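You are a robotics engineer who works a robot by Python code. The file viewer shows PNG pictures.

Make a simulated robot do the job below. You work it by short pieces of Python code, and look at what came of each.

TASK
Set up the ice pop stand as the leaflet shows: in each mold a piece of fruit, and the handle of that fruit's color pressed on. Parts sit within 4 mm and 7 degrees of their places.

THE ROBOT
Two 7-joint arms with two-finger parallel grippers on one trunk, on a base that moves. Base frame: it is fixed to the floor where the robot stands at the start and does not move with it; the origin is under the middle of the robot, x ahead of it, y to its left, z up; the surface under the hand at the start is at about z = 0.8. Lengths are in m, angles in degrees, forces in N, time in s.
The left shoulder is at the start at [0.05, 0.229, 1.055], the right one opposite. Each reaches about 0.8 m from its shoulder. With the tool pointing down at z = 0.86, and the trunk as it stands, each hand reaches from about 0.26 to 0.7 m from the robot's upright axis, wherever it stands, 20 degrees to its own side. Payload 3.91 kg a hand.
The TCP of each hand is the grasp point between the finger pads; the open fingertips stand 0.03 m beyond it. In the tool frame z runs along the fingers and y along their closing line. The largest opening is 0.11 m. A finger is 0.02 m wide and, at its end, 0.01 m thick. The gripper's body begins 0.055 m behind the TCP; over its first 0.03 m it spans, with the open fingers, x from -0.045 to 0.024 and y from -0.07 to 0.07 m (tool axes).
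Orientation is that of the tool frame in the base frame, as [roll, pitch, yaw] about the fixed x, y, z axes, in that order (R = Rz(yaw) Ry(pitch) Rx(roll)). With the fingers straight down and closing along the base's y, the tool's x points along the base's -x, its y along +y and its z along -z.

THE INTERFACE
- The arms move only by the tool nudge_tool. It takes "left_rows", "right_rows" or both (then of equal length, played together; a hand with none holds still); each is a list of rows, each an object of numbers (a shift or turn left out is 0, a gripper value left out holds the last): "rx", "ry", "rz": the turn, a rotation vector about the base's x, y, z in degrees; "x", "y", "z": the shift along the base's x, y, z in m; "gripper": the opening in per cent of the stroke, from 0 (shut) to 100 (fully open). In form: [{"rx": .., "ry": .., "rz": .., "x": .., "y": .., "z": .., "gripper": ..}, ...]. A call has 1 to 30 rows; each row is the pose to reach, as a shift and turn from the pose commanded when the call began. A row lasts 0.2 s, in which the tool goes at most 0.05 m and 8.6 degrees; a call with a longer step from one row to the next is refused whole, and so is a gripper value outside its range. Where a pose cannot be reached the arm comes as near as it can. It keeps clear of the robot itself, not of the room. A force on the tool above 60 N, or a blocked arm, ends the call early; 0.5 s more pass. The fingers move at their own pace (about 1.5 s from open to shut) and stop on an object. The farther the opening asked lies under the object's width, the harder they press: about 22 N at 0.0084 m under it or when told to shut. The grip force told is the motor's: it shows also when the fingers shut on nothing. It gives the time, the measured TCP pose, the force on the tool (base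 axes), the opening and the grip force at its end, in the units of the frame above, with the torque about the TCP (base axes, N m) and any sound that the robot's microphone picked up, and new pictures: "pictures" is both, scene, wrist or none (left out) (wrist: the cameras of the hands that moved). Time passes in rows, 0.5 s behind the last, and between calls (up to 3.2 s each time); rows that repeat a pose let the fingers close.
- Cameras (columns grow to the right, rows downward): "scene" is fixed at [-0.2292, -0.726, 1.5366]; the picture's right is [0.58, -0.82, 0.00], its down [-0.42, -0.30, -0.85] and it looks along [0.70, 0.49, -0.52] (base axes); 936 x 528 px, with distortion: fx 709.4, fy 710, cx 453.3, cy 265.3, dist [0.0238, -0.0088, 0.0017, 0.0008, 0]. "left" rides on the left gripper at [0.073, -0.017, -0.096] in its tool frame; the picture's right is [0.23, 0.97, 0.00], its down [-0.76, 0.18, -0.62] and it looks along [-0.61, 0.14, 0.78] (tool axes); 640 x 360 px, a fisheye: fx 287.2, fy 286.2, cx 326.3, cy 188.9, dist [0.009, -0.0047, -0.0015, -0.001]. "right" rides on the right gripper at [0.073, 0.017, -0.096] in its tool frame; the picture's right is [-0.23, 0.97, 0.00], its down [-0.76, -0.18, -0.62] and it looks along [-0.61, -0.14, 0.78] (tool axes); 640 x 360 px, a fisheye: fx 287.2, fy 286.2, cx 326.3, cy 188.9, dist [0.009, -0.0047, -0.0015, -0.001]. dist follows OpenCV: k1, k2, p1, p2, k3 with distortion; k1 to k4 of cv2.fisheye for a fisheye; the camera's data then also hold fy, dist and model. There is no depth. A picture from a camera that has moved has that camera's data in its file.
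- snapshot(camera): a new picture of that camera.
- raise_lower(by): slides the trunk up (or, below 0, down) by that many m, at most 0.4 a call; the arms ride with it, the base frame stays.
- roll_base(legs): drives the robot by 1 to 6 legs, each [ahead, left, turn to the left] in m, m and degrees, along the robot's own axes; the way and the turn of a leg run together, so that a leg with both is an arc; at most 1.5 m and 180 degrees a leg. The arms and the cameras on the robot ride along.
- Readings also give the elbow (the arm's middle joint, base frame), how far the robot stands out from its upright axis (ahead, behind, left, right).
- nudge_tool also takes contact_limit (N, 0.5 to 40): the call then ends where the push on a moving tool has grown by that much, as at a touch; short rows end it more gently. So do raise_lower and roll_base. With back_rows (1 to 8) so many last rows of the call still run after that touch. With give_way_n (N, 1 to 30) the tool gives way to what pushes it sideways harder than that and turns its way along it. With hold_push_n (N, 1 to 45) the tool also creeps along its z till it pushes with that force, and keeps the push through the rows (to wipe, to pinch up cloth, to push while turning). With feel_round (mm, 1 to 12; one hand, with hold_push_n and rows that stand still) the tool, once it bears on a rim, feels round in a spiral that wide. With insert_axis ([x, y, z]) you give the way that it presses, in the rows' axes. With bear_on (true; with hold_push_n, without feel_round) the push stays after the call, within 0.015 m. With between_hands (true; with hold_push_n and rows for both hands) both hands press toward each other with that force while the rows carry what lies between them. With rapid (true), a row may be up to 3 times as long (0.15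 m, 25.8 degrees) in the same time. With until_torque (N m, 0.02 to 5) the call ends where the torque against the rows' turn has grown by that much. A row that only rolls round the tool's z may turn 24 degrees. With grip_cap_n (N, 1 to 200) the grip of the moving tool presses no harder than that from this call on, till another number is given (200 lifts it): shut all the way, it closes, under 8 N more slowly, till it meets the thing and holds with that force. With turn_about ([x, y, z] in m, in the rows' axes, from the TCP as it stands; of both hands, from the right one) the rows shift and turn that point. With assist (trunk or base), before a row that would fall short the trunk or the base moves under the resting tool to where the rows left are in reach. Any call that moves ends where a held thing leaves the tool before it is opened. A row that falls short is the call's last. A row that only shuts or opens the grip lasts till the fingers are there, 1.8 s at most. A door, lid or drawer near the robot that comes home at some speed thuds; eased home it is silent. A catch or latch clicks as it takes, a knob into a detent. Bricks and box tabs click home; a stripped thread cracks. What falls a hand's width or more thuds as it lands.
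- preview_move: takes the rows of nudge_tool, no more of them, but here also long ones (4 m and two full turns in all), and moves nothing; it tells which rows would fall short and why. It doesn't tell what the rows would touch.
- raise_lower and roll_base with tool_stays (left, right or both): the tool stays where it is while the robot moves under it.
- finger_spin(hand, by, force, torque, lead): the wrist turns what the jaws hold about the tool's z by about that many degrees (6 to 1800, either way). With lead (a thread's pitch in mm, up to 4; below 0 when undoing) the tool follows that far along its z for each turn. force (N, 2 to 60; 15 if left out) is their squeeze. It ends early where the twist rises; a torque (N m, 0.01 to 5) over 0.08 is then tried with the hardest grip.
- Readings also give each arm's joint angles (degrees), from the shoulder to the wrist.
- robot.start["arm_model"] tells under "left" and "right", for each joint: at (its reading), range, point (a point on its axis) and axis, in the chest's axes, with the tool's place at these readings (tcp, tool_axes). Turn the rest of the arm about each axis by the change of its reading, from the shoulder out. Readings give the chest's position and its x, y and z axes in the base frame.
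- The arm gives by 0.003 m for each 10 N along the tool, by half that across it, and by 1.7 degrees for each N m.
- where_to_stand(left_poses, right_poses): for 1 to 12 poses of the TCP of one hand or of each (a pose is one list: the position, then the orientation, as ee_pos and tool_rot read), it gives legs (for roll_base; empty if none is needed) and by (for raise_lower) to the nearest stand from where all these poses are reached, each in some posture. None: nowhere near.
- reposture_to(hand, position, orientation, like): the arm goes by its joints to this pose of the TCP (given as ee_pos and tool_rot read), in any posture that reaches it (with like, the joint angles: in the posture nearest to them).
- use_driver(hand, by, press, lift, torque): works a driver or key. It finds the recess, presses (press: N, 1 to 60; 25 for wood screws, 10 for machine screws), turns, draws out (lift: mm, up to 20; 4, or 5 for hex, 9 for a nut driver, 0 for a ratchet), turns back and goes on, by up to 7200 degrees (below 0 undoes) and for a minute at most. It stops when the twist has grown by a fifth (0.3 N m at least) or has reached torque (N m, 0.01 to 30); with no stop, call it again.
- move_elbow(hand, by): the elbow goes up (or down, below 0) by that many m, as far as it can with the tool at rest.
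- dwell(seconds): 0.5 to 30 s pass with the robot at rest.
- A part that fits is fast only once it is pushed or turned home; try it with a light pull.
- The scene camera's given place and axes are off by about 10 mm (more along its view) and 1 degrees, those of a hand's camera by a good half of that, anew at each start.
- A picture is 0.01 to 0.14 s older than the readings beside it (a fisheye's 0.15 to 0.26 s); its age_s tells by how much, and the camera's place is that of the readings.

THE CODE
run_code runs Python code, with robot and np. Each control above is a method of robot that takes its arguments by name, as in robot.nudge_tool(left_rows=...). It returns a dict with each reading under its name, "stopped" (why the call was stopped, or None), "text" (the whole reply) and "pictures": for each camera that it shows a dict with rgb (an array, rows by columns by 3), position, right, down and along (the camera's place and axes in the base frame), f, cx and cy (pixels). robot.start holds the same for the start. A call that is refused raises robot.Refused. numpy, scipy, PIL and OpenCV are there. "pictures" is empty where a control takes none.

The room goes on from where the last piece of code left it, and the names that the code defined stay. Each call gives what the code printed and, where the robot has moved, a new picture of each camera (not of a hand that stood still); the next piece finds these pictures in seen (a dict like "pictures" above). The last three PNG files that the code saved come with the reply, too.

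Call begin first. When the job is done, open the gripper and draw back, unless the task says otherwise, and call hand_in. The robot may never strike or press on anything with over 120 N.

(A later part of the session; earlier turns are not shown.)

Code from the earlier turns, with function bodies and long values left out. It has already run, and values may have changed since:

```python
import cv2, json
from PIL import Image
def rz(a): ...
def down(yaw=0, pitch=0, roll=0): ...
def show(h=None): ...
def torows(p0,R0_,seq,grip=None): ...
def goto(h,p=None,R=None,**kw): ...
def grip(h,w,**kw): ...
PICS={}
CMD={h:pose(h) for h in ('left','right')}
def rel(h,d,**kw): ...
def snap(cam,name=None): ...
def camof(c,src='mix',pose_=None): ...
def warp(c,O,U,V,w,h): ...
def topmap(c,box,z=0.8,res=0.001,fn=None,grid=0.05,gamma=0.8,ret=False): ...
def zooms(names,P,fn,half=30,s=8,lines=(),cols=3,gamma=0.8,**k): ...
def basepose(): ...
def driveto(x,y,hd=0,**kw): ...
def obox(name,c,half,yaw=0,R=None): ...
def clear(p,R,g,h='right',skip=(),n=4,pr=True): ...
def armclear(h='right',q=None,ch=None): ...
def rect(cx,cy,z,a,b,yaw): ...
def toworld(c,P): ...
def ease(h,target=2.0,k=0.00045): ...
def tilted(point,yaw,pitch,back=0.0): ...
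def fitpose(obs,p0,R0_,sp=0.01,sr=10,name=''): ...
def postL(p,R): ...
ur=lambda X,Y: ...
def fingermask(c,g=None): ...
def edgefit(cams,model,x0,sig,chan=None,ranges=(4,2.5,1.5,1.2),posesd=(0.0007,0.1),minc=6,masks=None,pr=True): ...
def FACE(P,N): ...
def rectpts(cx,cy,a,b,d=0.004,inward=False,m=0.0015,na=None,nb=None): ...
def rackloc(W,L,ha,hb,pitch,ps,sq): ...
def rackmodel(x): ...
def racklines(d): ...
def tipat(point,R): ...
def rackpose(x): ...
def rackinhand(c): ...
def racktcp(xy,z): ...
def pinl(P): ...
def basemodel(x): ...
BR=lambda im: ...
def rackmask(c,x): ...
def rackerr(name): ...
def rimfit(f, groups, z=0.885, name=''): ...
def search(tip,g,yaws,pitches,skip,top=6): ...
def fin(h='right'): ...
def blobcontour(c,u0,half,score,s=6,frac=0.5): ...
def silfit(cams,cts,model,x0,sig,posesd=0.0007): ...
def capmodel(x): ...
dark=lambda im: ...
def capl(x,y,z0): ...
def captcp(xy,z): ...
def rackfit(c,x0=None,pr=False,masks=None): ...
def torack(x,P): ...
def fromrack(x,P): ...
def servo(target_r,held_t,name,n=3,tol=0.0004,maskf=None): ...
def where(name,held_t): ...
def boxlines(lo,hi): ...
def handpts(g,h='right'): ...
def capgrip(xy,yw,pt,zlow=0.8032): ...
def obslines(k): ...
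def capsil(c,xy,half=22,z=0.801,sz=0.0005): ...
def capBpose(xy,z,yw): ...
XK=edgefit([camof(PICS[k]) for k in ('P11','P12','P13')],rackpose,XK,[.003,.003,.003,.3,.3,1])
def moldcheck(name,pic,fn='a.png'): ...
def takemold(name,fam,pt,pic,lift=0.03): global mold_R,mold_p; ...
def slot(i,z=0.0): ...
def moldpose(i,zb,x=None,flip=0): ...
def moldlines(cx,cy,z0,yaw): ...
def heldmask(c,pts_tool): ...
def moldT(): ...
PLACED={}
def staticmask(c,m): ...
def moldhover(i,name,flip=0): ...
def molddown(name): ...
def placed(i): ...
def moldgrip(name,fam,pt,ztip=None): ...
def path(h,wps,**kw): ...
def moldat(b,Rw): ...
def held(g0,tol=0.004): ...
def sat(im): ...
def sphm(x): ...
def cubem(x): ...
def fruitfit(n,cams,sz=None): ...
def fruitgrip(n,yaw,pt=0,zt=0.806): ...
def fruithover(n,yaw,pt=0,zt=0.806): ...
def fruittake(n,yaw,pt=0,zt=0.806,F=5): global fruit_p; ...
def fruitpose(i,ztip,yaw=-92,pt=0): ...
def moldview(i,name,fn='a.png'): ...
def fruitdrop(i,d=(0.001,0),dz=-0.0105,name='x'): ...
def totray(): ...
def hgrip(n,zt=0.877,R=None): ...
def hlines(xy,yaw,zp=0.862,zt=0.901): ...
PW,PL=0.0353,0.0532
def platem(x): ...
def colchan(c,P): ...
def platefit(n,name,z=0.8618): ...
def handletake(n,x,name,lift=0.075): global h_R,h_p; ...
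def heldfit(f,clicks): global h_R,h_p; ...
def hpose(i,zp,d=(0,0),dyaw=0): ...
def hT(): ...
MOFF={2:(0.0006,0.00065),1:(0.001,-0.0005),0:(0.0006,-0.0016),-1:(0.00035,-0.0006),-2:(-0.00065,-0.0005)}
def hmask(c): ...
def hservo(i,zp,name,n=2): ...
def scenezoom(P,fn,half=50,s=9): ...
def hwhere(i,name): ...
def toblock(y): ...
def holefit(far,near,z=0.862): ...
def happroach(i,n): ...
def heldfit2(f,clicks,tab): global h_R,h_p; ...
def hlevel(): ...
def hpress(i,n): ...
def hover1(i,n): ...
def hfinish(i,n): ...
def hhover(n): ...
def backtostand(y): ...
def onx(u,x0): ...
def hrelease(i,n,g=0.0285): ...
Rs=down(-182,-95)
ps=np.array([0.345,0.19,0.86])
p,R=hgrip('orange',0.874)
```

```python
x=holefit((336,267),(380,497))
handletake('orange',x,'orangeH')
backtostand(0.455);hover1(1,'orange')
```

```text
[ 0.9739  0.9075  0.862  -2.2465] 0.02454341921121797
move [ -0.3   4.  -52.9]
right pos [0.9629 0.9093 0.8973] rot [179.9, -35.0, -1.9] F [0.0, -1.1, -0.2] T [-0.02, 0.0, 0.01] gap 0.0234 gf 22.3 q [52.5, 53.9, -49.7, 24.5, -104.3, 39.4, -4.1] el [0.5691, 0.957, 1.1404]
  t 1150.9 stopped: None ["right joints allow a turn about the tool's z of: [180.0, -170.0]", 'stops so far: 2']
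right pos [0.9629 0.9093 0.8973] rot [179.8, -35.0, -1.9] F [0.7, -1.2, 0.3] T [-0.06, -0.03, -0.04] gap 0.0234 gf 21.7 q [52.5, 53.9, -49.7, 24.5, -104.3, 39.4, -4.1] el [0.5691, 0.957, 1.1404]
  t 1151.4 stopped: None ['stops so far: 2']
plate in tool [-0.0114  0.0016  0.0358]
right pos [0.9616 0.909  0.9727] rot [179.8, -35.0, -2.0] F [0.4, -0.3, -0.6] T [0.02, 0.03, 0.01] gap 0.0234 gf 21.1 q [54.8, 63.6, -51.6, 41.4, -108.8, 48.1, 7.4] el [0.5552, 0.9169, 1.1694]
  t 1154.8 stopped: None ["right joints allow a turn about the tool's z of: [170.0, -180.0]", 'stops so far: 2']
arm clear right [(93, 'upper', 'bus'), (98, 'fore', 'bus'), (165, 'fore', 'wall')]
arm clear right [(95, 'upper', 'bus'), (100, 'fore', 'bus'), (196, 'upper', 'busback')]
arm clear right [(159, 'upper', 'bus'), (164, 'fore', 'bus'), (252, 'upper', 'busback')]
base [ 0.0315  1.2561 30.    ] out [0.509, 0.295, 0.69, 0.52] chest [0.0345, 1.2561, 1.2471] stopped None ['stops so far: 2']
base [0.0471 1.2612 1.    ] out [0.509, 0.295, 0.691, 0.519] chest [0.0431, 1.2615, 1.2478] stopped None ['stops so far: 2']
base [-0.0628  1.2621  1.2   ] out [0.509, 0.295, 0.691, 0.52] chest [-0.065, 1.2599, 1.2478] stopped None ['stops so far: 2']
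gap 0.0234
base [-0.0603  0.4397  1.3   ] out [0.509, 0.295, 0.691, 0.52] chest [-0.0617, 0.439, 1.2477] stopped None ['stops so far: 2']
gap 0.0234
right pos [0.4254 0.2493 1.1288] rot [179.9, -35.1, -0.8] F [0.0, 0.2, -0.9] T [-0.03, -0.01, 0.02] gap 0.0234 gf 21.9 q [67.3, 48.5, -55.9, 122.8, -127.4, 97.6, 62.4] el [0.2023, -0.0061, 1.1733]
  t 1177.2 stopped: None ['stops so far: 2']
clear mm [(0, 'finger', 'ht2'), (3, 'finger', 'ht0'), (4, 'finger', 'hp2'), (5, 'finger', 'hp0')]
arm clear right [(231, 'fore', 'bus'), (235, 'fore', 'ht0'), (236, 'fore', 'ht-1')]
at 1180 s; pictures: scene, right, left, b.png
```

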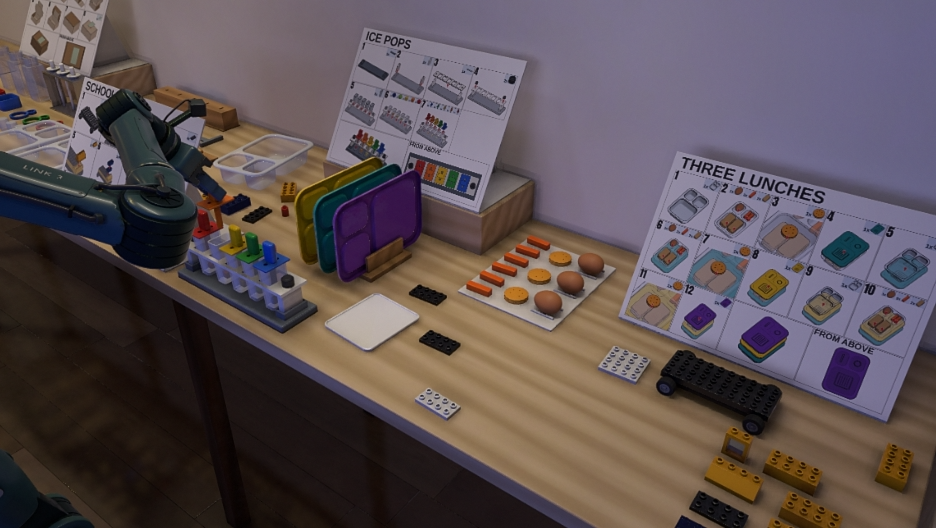

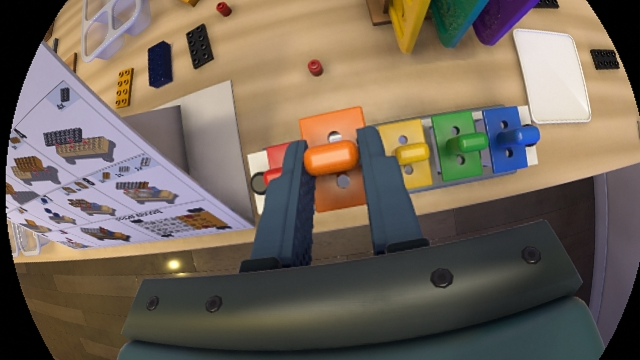

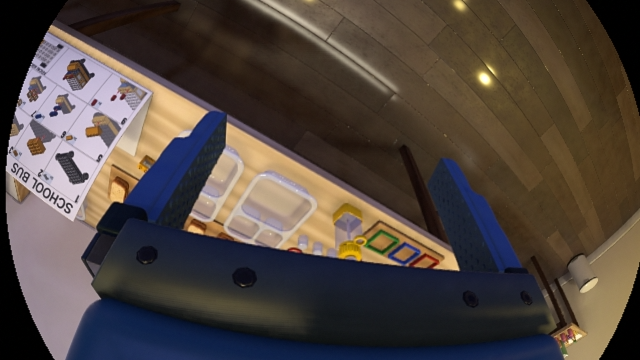

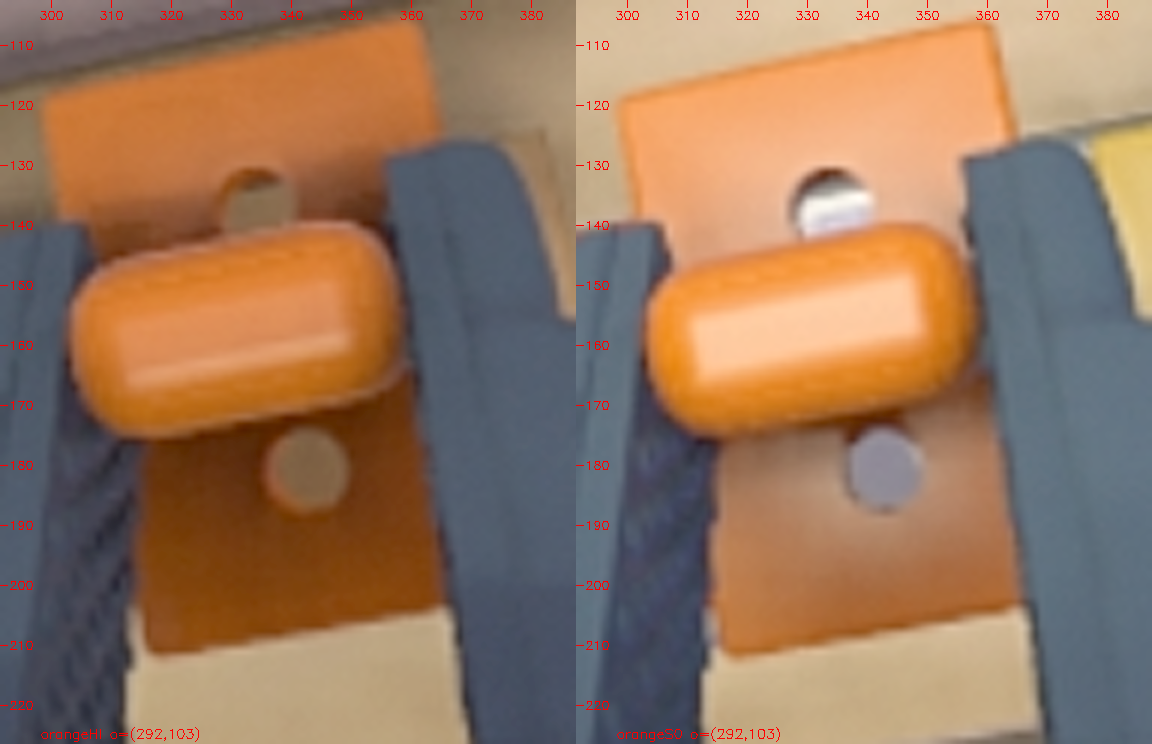

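```python
heldfit2('b',[(615,97),(992,16),(723,661),(832,208),(882,470)],(806,328))
i,n=1,'orange'
hlevel();hservo(i,0.966,n+'S1',n=1)
r=rel('right',(0,0,-0.046),step=0.005,contact_limit=2.5,hold=2);assert not r['stopped']
c,x=hservo(i,0.919,n+'S2')
zooms([n+'S2'],(340,165),'b.png',half=(130,75),s=5,cols=1,lines=[toworld(c,l) for l in hT()]+[rect(*fromrack(x,slot(j)+np.r_[MOFF[j],0])[:2],x[2]+0.0325,PL,PW,x[5]) for j in (2,0,-1,-2)])
scenezoom(np.r_[fromrack(XK,slot(i))[:2],0.93],'a.png')
```

```text
res px [ 0.1 -0.  -0.1  0.   0.1 -0.1 -0.1 -0.2  0.1  0.2 -0.1  0. ] d (handle axes) [0.77 1.15 1.09] [0.13 0.71 0.16] h_p [-0.0101  0.0005  0.0354]
n [12] med px 0.055 x [ 0.4415  0.2063  0.8724 -0.0281 -0.1606 -2.2336]
need mm [-1.28 -0.99 -9.68] plate rpy [ 0.1  -0.05 -0.17]
n [15] med px 0.085 x [ 0.4408  0.2063  0.8719 -0.0282 -0.1599 -2.2769]
need mm [-0.45  1.07 -0.43] plate rpy [ 0.09 -0.06 -0.16]
n [7] med px 0.065 x [ 0.4398  0.2058  0.8718 -0.0276 -0.1607 -2.3409]
need mm [ 0.42 -0.07 -0.4 ] plate rpy [ 0.13 -0.07 -0.07]
n [8] med px 0.079 x [ 0.4403  0.2061  0.8719 -0.0277 -0.1604 -2.2058]
need mm [-0.28 -0.64 -0.24] plate rpy [ 0.1  -0.12  0.34]
n [8] med px 0.04 x [ 0.4409  0.2058  0.8717 -0.0278 -0.1608 -2.2661]
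need mm [-0.02  1.13 -0.42] plate rpy [ 0.11 -0.1  -0.15]
at 1187 s; pictures: scene, right, b.png, a.png
```

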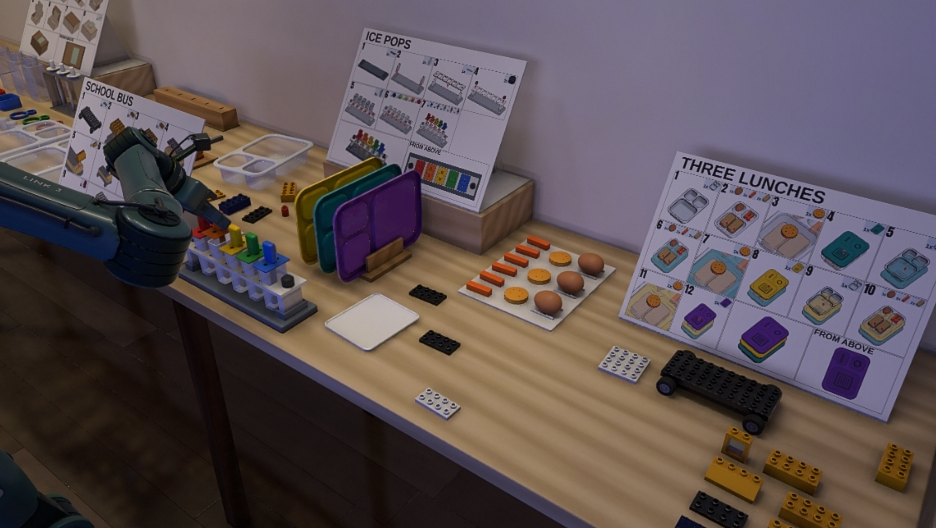

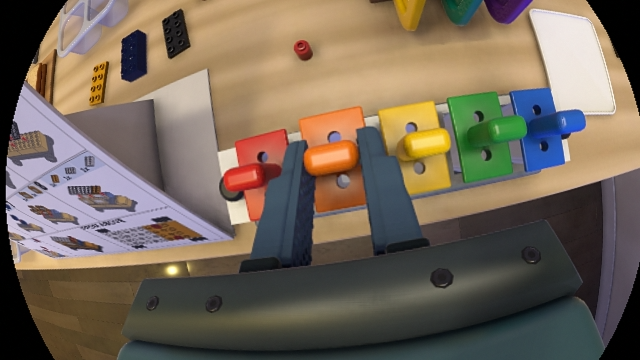

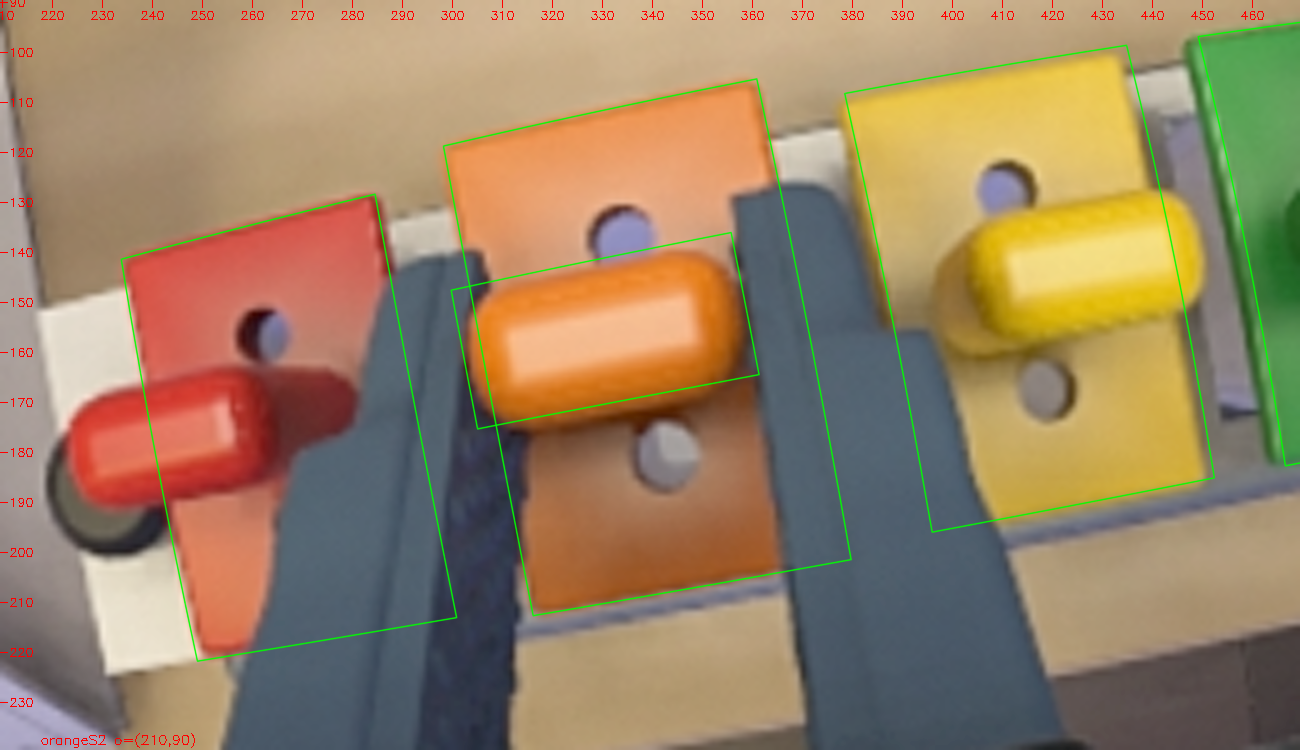

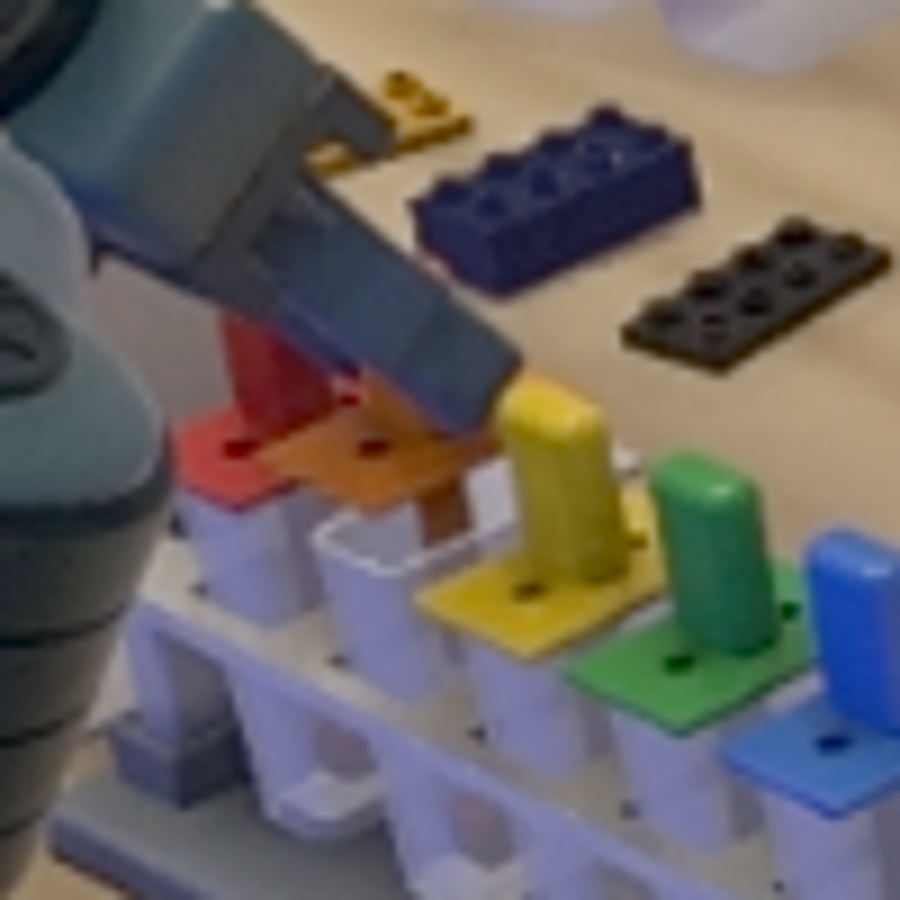

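```python
rel('right',(0,0.0009,0),hold=2)
ok,q=hpress(1,'orange')
```

```text
right pos [0.43   0.2516 0.9384] rot [179.7, -35.9, -2.2] F [-0.4, -1.0, 0.2] T [-0.01, -0.01, 0.0] gap 0.0234 gf 22.7 q [47.4, 47.7, -69.0, 114.5, -153.1, 76.1, 69.2] el [0.1653, -0.0033, 1.102]
  t 1191.7 stopped: stopped in row 19 (right hand): the force on the tool changed by as much as was asked; the commanded pose now lies on the row's line, as far along as the tool got ["right joints allow a turn about the tool's z of: [120.0, -290.0]", 'heard: snap', 'stops so far: 2', "stopped in row 19 (right hand): the force on the tool changed by as much as was asked; the commanded pose now lies on the row's line, as far along as the tool got"]
  err mm [ 0.8  1.2 -4. ] deg 0.16
plate top rel. to rim centre mm [-0.66 -0.94  4.19]
right pos [0.4312 0.2527 0.9384] rot [179.8, -35.8, -2.2] F [-0.2, 0.4, -0.5] T [-0.01, 0.01, 0.0] gap 0.0234 gf 22.0 q [47.3, 47.6, -68.9, 114.3, -153.1, 76.1, 69.1] el [0.1674, -0.003, 1.1005]
  t 1194.1 stopped: stopped in row 10 (right hand): the force on the tool changed by as much as was asked; the commanded pose now lies on the row's line, as far along as the tool got ["right joints allow a turn about the tool's z of: [120.0, -290.0]", 'stops so far: 2', "stopped in row 10 (right hand): the force on the tool changed by as much as was asked; the commanded pose now lies on the row's line, as far along as the tool got"]
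  err mm [-1.2 -1.1 -8. ] deg 0.14
plate top rel. to rim centre mm [-0.09  0.29  3.28]
SNAP
at 1194 s; pictures: scene, right, a.png
```

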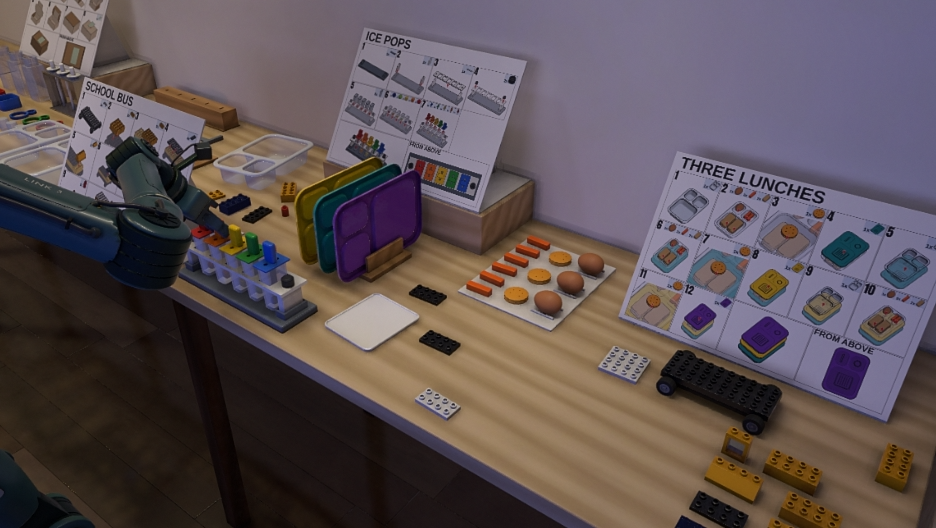

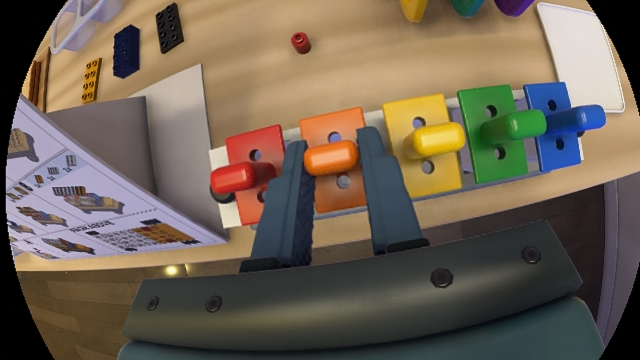

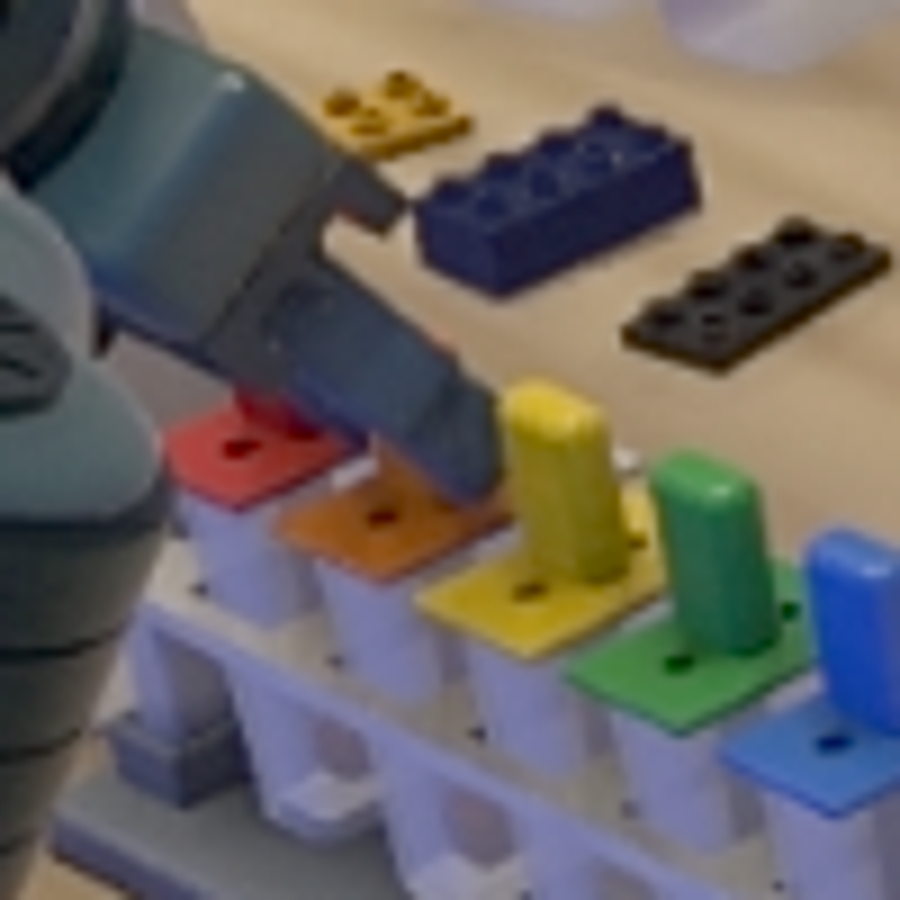

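```python
hrelease(1,'orange')
goto('right',[0.43,0.19,1.07],down(-182,-35),hold=4);snap('right','TOP')
driveto(-0.20,0.40,0.9)
b=basepose()
path('right',[([0.27,0.17,1.07],down(-140,-20)),([0.27,0.17,1.05],down(-70,0)),([0.27,0.19,1.02],down(-2,10))],verbose=True)
Rs=down(-2,42);ps=np.array([0.325,0.19,0.915]);clear(ps,Rs,0.11)
goto('right',ps,Rs,step=0.02,hold=4,verbose=True);armclear()
c=camof(snap('right','SIDE'))
# rectified front view in the plane of the plates' front edges
Rr=rz(XK[5]);res=0.00022;o=np.r_[XK[:2],0.96]+Rr.apply([-0.0266,0.175,0])
im,m,uv=warp(c,o,Rr.apply([0,-res,0]),(0,0,-res),int(0.35/res),int(0.17/res));Image.fromarray((255*(im/255.)**0.8).astype(np.uint8)).save('a.png')
topmap(camof(PICS['TOP']),(0.38,0.50,0.04,0.37),z=0.904,res=0.00022,fn='b.png',grid=0)
```

```text
right pos [0.4311 0.2525 0.9371] rot [179.9, -35.8, -2.2] F [-0.1, -0.5, 0.1] T [-0.01, 0.02, 0.0] gap 0.0282 gf 0.1 q [47.2, 47.5, -68.9, 114.2, -153.2, 75.9, 69.1] el [0.1666, -0.0024, 1.1026]
  t 1194.9 stopped: None ["right joints allow a turn about the tool's z of: [120.0, -290.0]", 'stops so far: 2']
base [-0.2058  0.3996  1.4   ] out [0.514, 0.295, 0.69, 0.559] chest [-0.2044, 0.3981, 1.2465] stopped None ['stops so far: 2']
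right pos [0.2714 0.1909 1.0208] rot [-179.8, 9.8, 177.9] F [0.2, -0.3, -0.6] T [0.03, -0.03, 0.0] gap 0.1096 gf 0.2 q [70.6, 49.6, -72.8, 108.2, -109.8, 91.0, -121.1] el [0.0597, -0.0484, 1.1861]
  t 1209.6 stopped: None ["right joints allow a turn about the tool's z of: [300.0, -50.0]", 'stops so far: 2']
  err mm [-1.4 -0.9 -0.8] deg 0.31
clear mm [(60, 'finger', 'hp-2'), (62, 'finger', 'hp-1'), (62, 'finger', 'hp1'), (64, 'finger', 'rack')]
right pos [0.3263 0.1902 0.9163] rot [-179.9, 41.7, 177.9] F [0.4, 0.3, 0.1] T [-0.02, -0.01, 0.01] gap 0.1096 gf 0.0 q [54.2, 49.4, -80.7, 106.5, -158.4, 63.0, -104.9] el [0.0335, -0.0483, 1.1224]
  t 1211.7 stopped: None ["right joints allow a turn about the tool's z of: [290.0, -110.0]", 'stops so far: 2']
  err mm [-1.3 -0.2 -1.3] deg 0.35
arm clear right [(208, 'fore', 'hp0'), (208, 'fore', 'ht-1'), (208, 'fore', 'ht0')]
at 1212 s; pictures: scene, right, left, a.png, b.png
```

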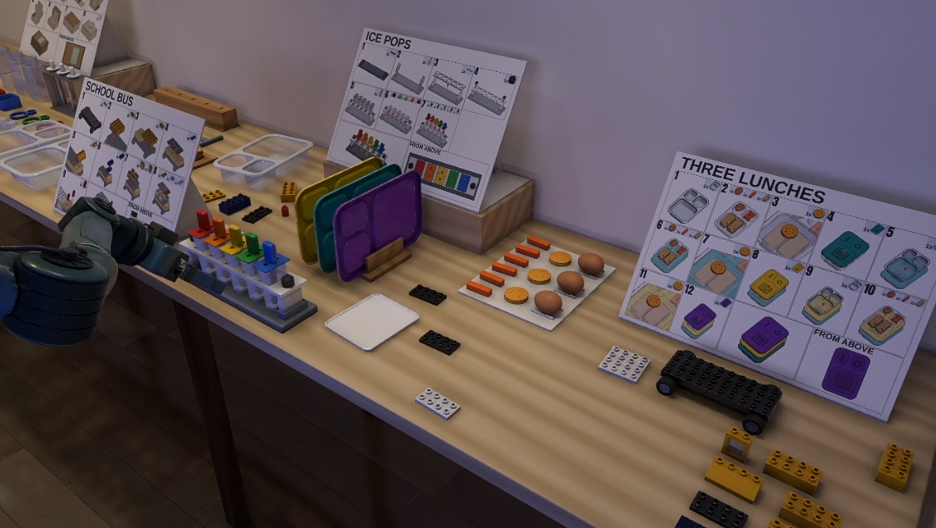

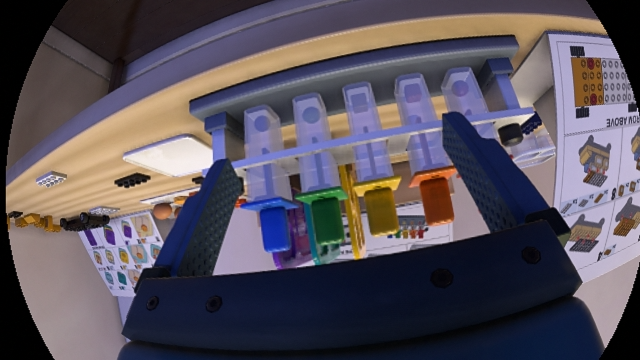

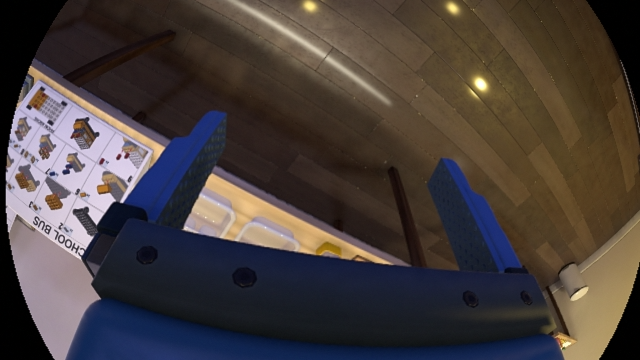

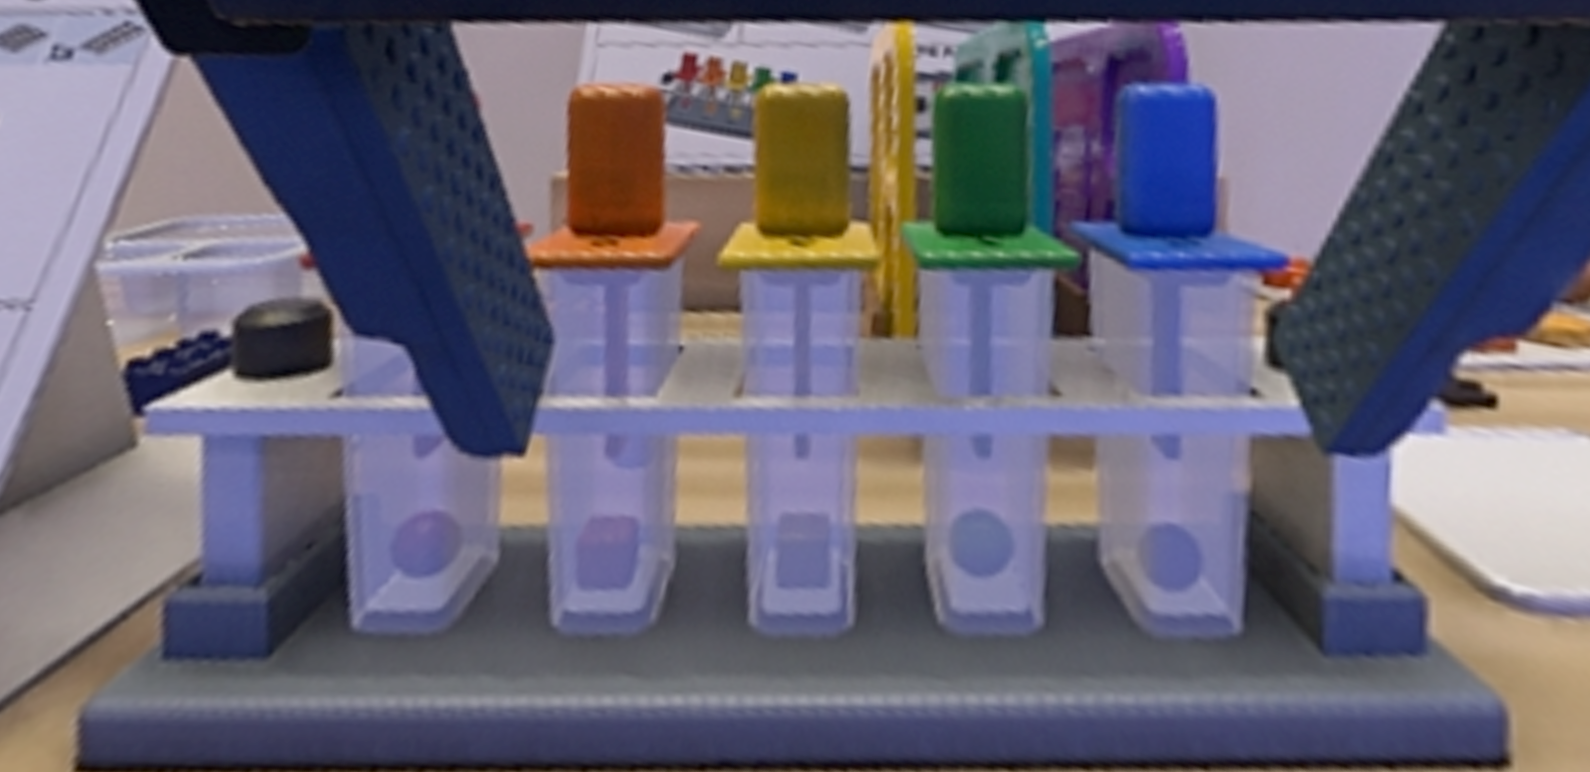

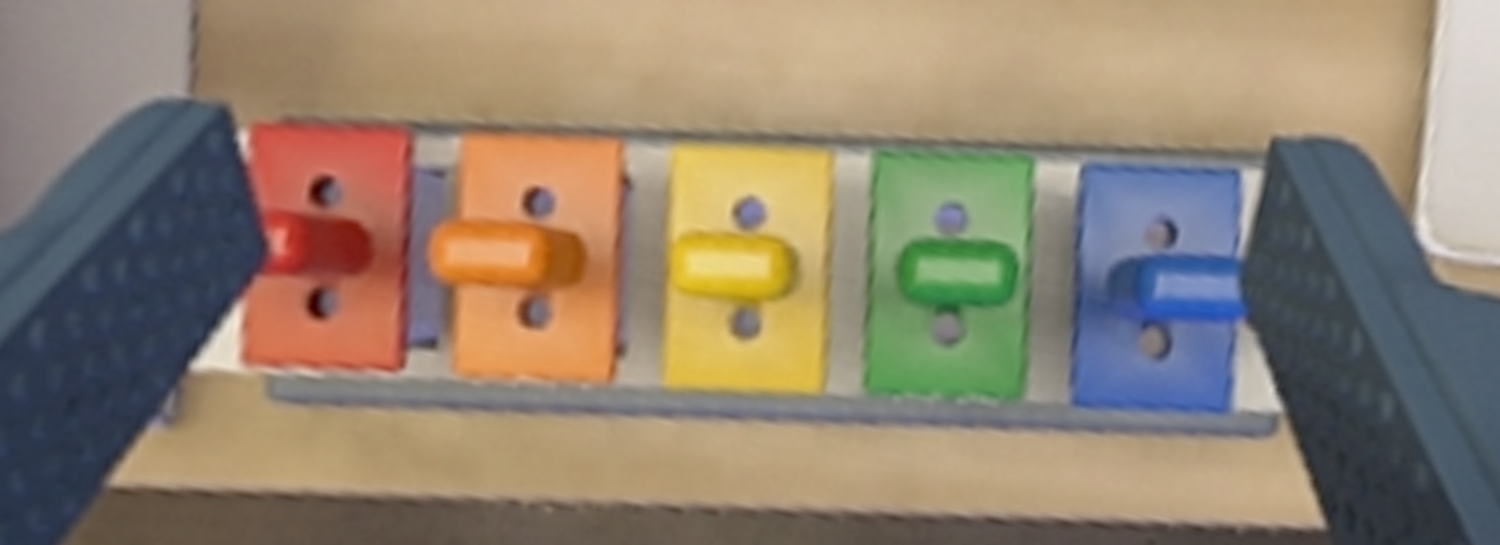

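```python
goto('right',[0.31,0.255,0.915],Rs,step=0.02,hold=4)
c=camof(snap('right','SIDE2'))
im,m,uv=warp(c,o,Rr.apply([0,-res,0]),(0,0,-res),int(0.35/res),int(0.17/res));Image.fromarray((255*(im/255.)**0.8).astype(np.uint8)).save('a.png')
goto('right',[0.24,0.17,1.05],down(-2,15),step=0.03)
driveto(-0.30,0.45,0.9)
snap('scene','END');s0=robot.start['pictures']['scene']['rgb'];s1=PICS['END']['rgb']
Image.fromarray(np.vstack([s0,s1])).save('b.png')
d=np.abs(cv2.GaussianBlur(s0.astype(float),(0,0),1)-cv2.GaussianBlur(s1.astype(float),(0,0),1)).max(2)
Image.fromarray(np.clip(d*4,0,255).astype(np.uint8)).save('c.png');show('right');show('left')
```

```text
base [-0.3001  0.451   1.3   ] out [0.468, 0.295, 0.69, 0.55] chest [-0.3004, 0.448, 1.2481] stopped None ['stops so far: 2']
right pos [0.1438 0.2177 1.0492] rot [179.9, 15.0, 178.0] F [0.2, -0.9, -0.1] T [0.01, 0.01, -0.01] gap 0.1096 gf 0.0 q [69.3, 58.0, -68.4, 120.1, -110.8, 91.7, -118.7] el [-0.0685, -0.0277, 1.1882]
  t 1216.8 stopped: None ['stops so far: 2']
left pos [-0.0907  1.0731  1.2199] rot [179.9, 0.1, -159.0] F [0.6, 0.1, 0.3] T [-0.01, 0.0, 0.0] gap 0.11 gf 0.0 q [113.5, 17.0, 75.3, 90.7, 67.5, 96.7, 87.8] el [0.0082, 0.7939, 1.3672]
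  t 1216.8 stopped: None ['stops so far: 2']
at 1217 s; pictures: scene, right, left, a.png, b.png, c.png
```

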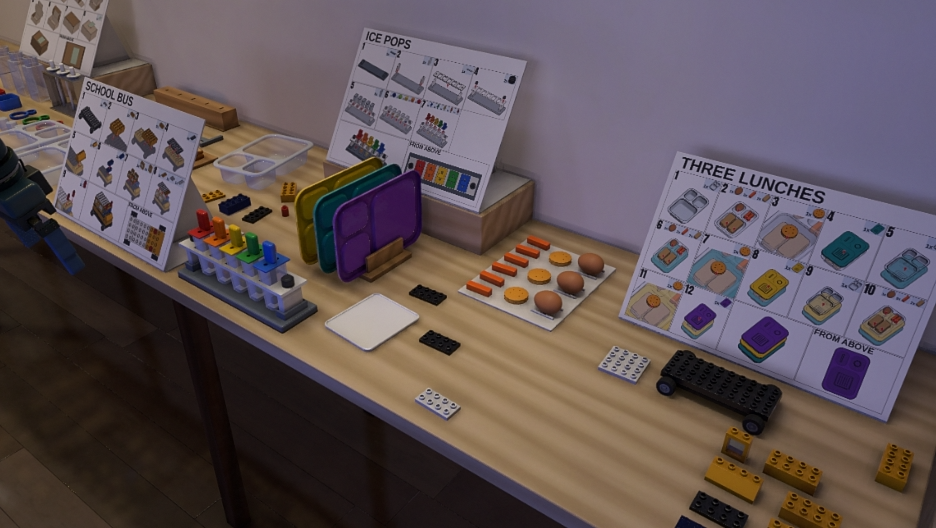

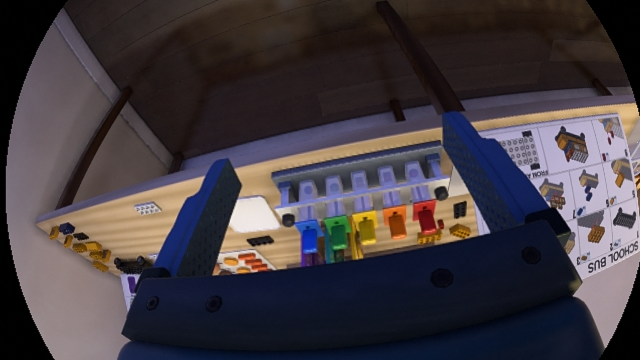

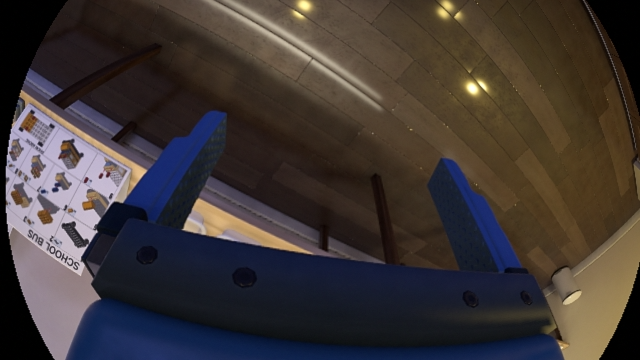

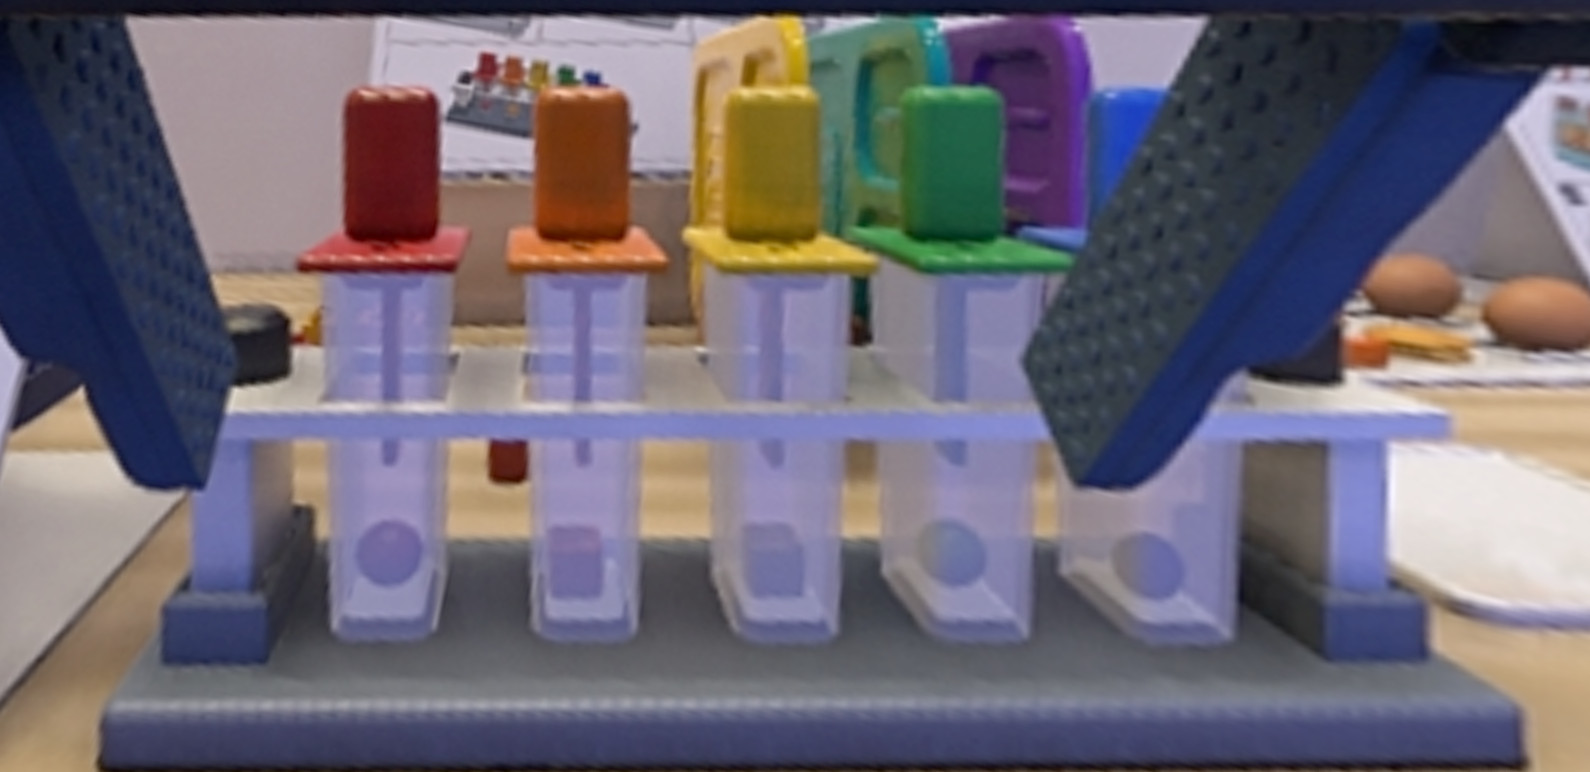

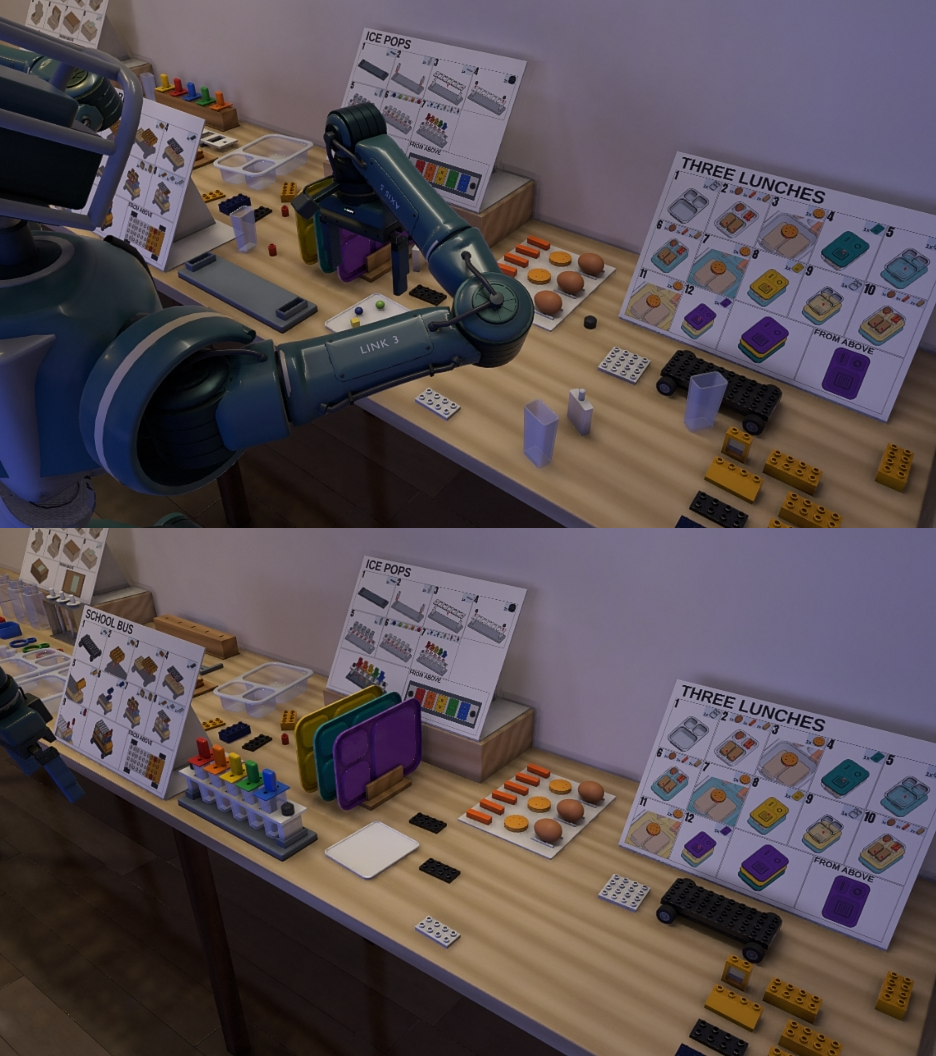

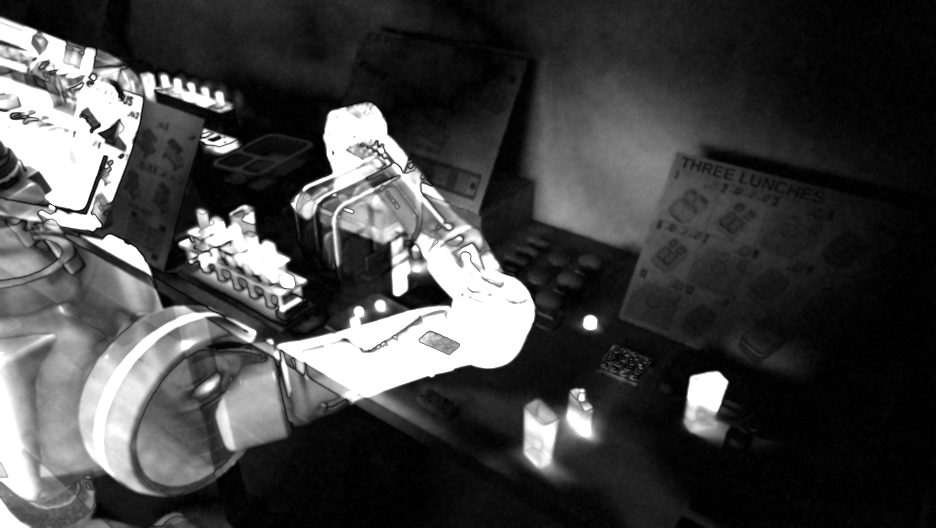

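Request:
hand_in()

```text
Handed in.
```

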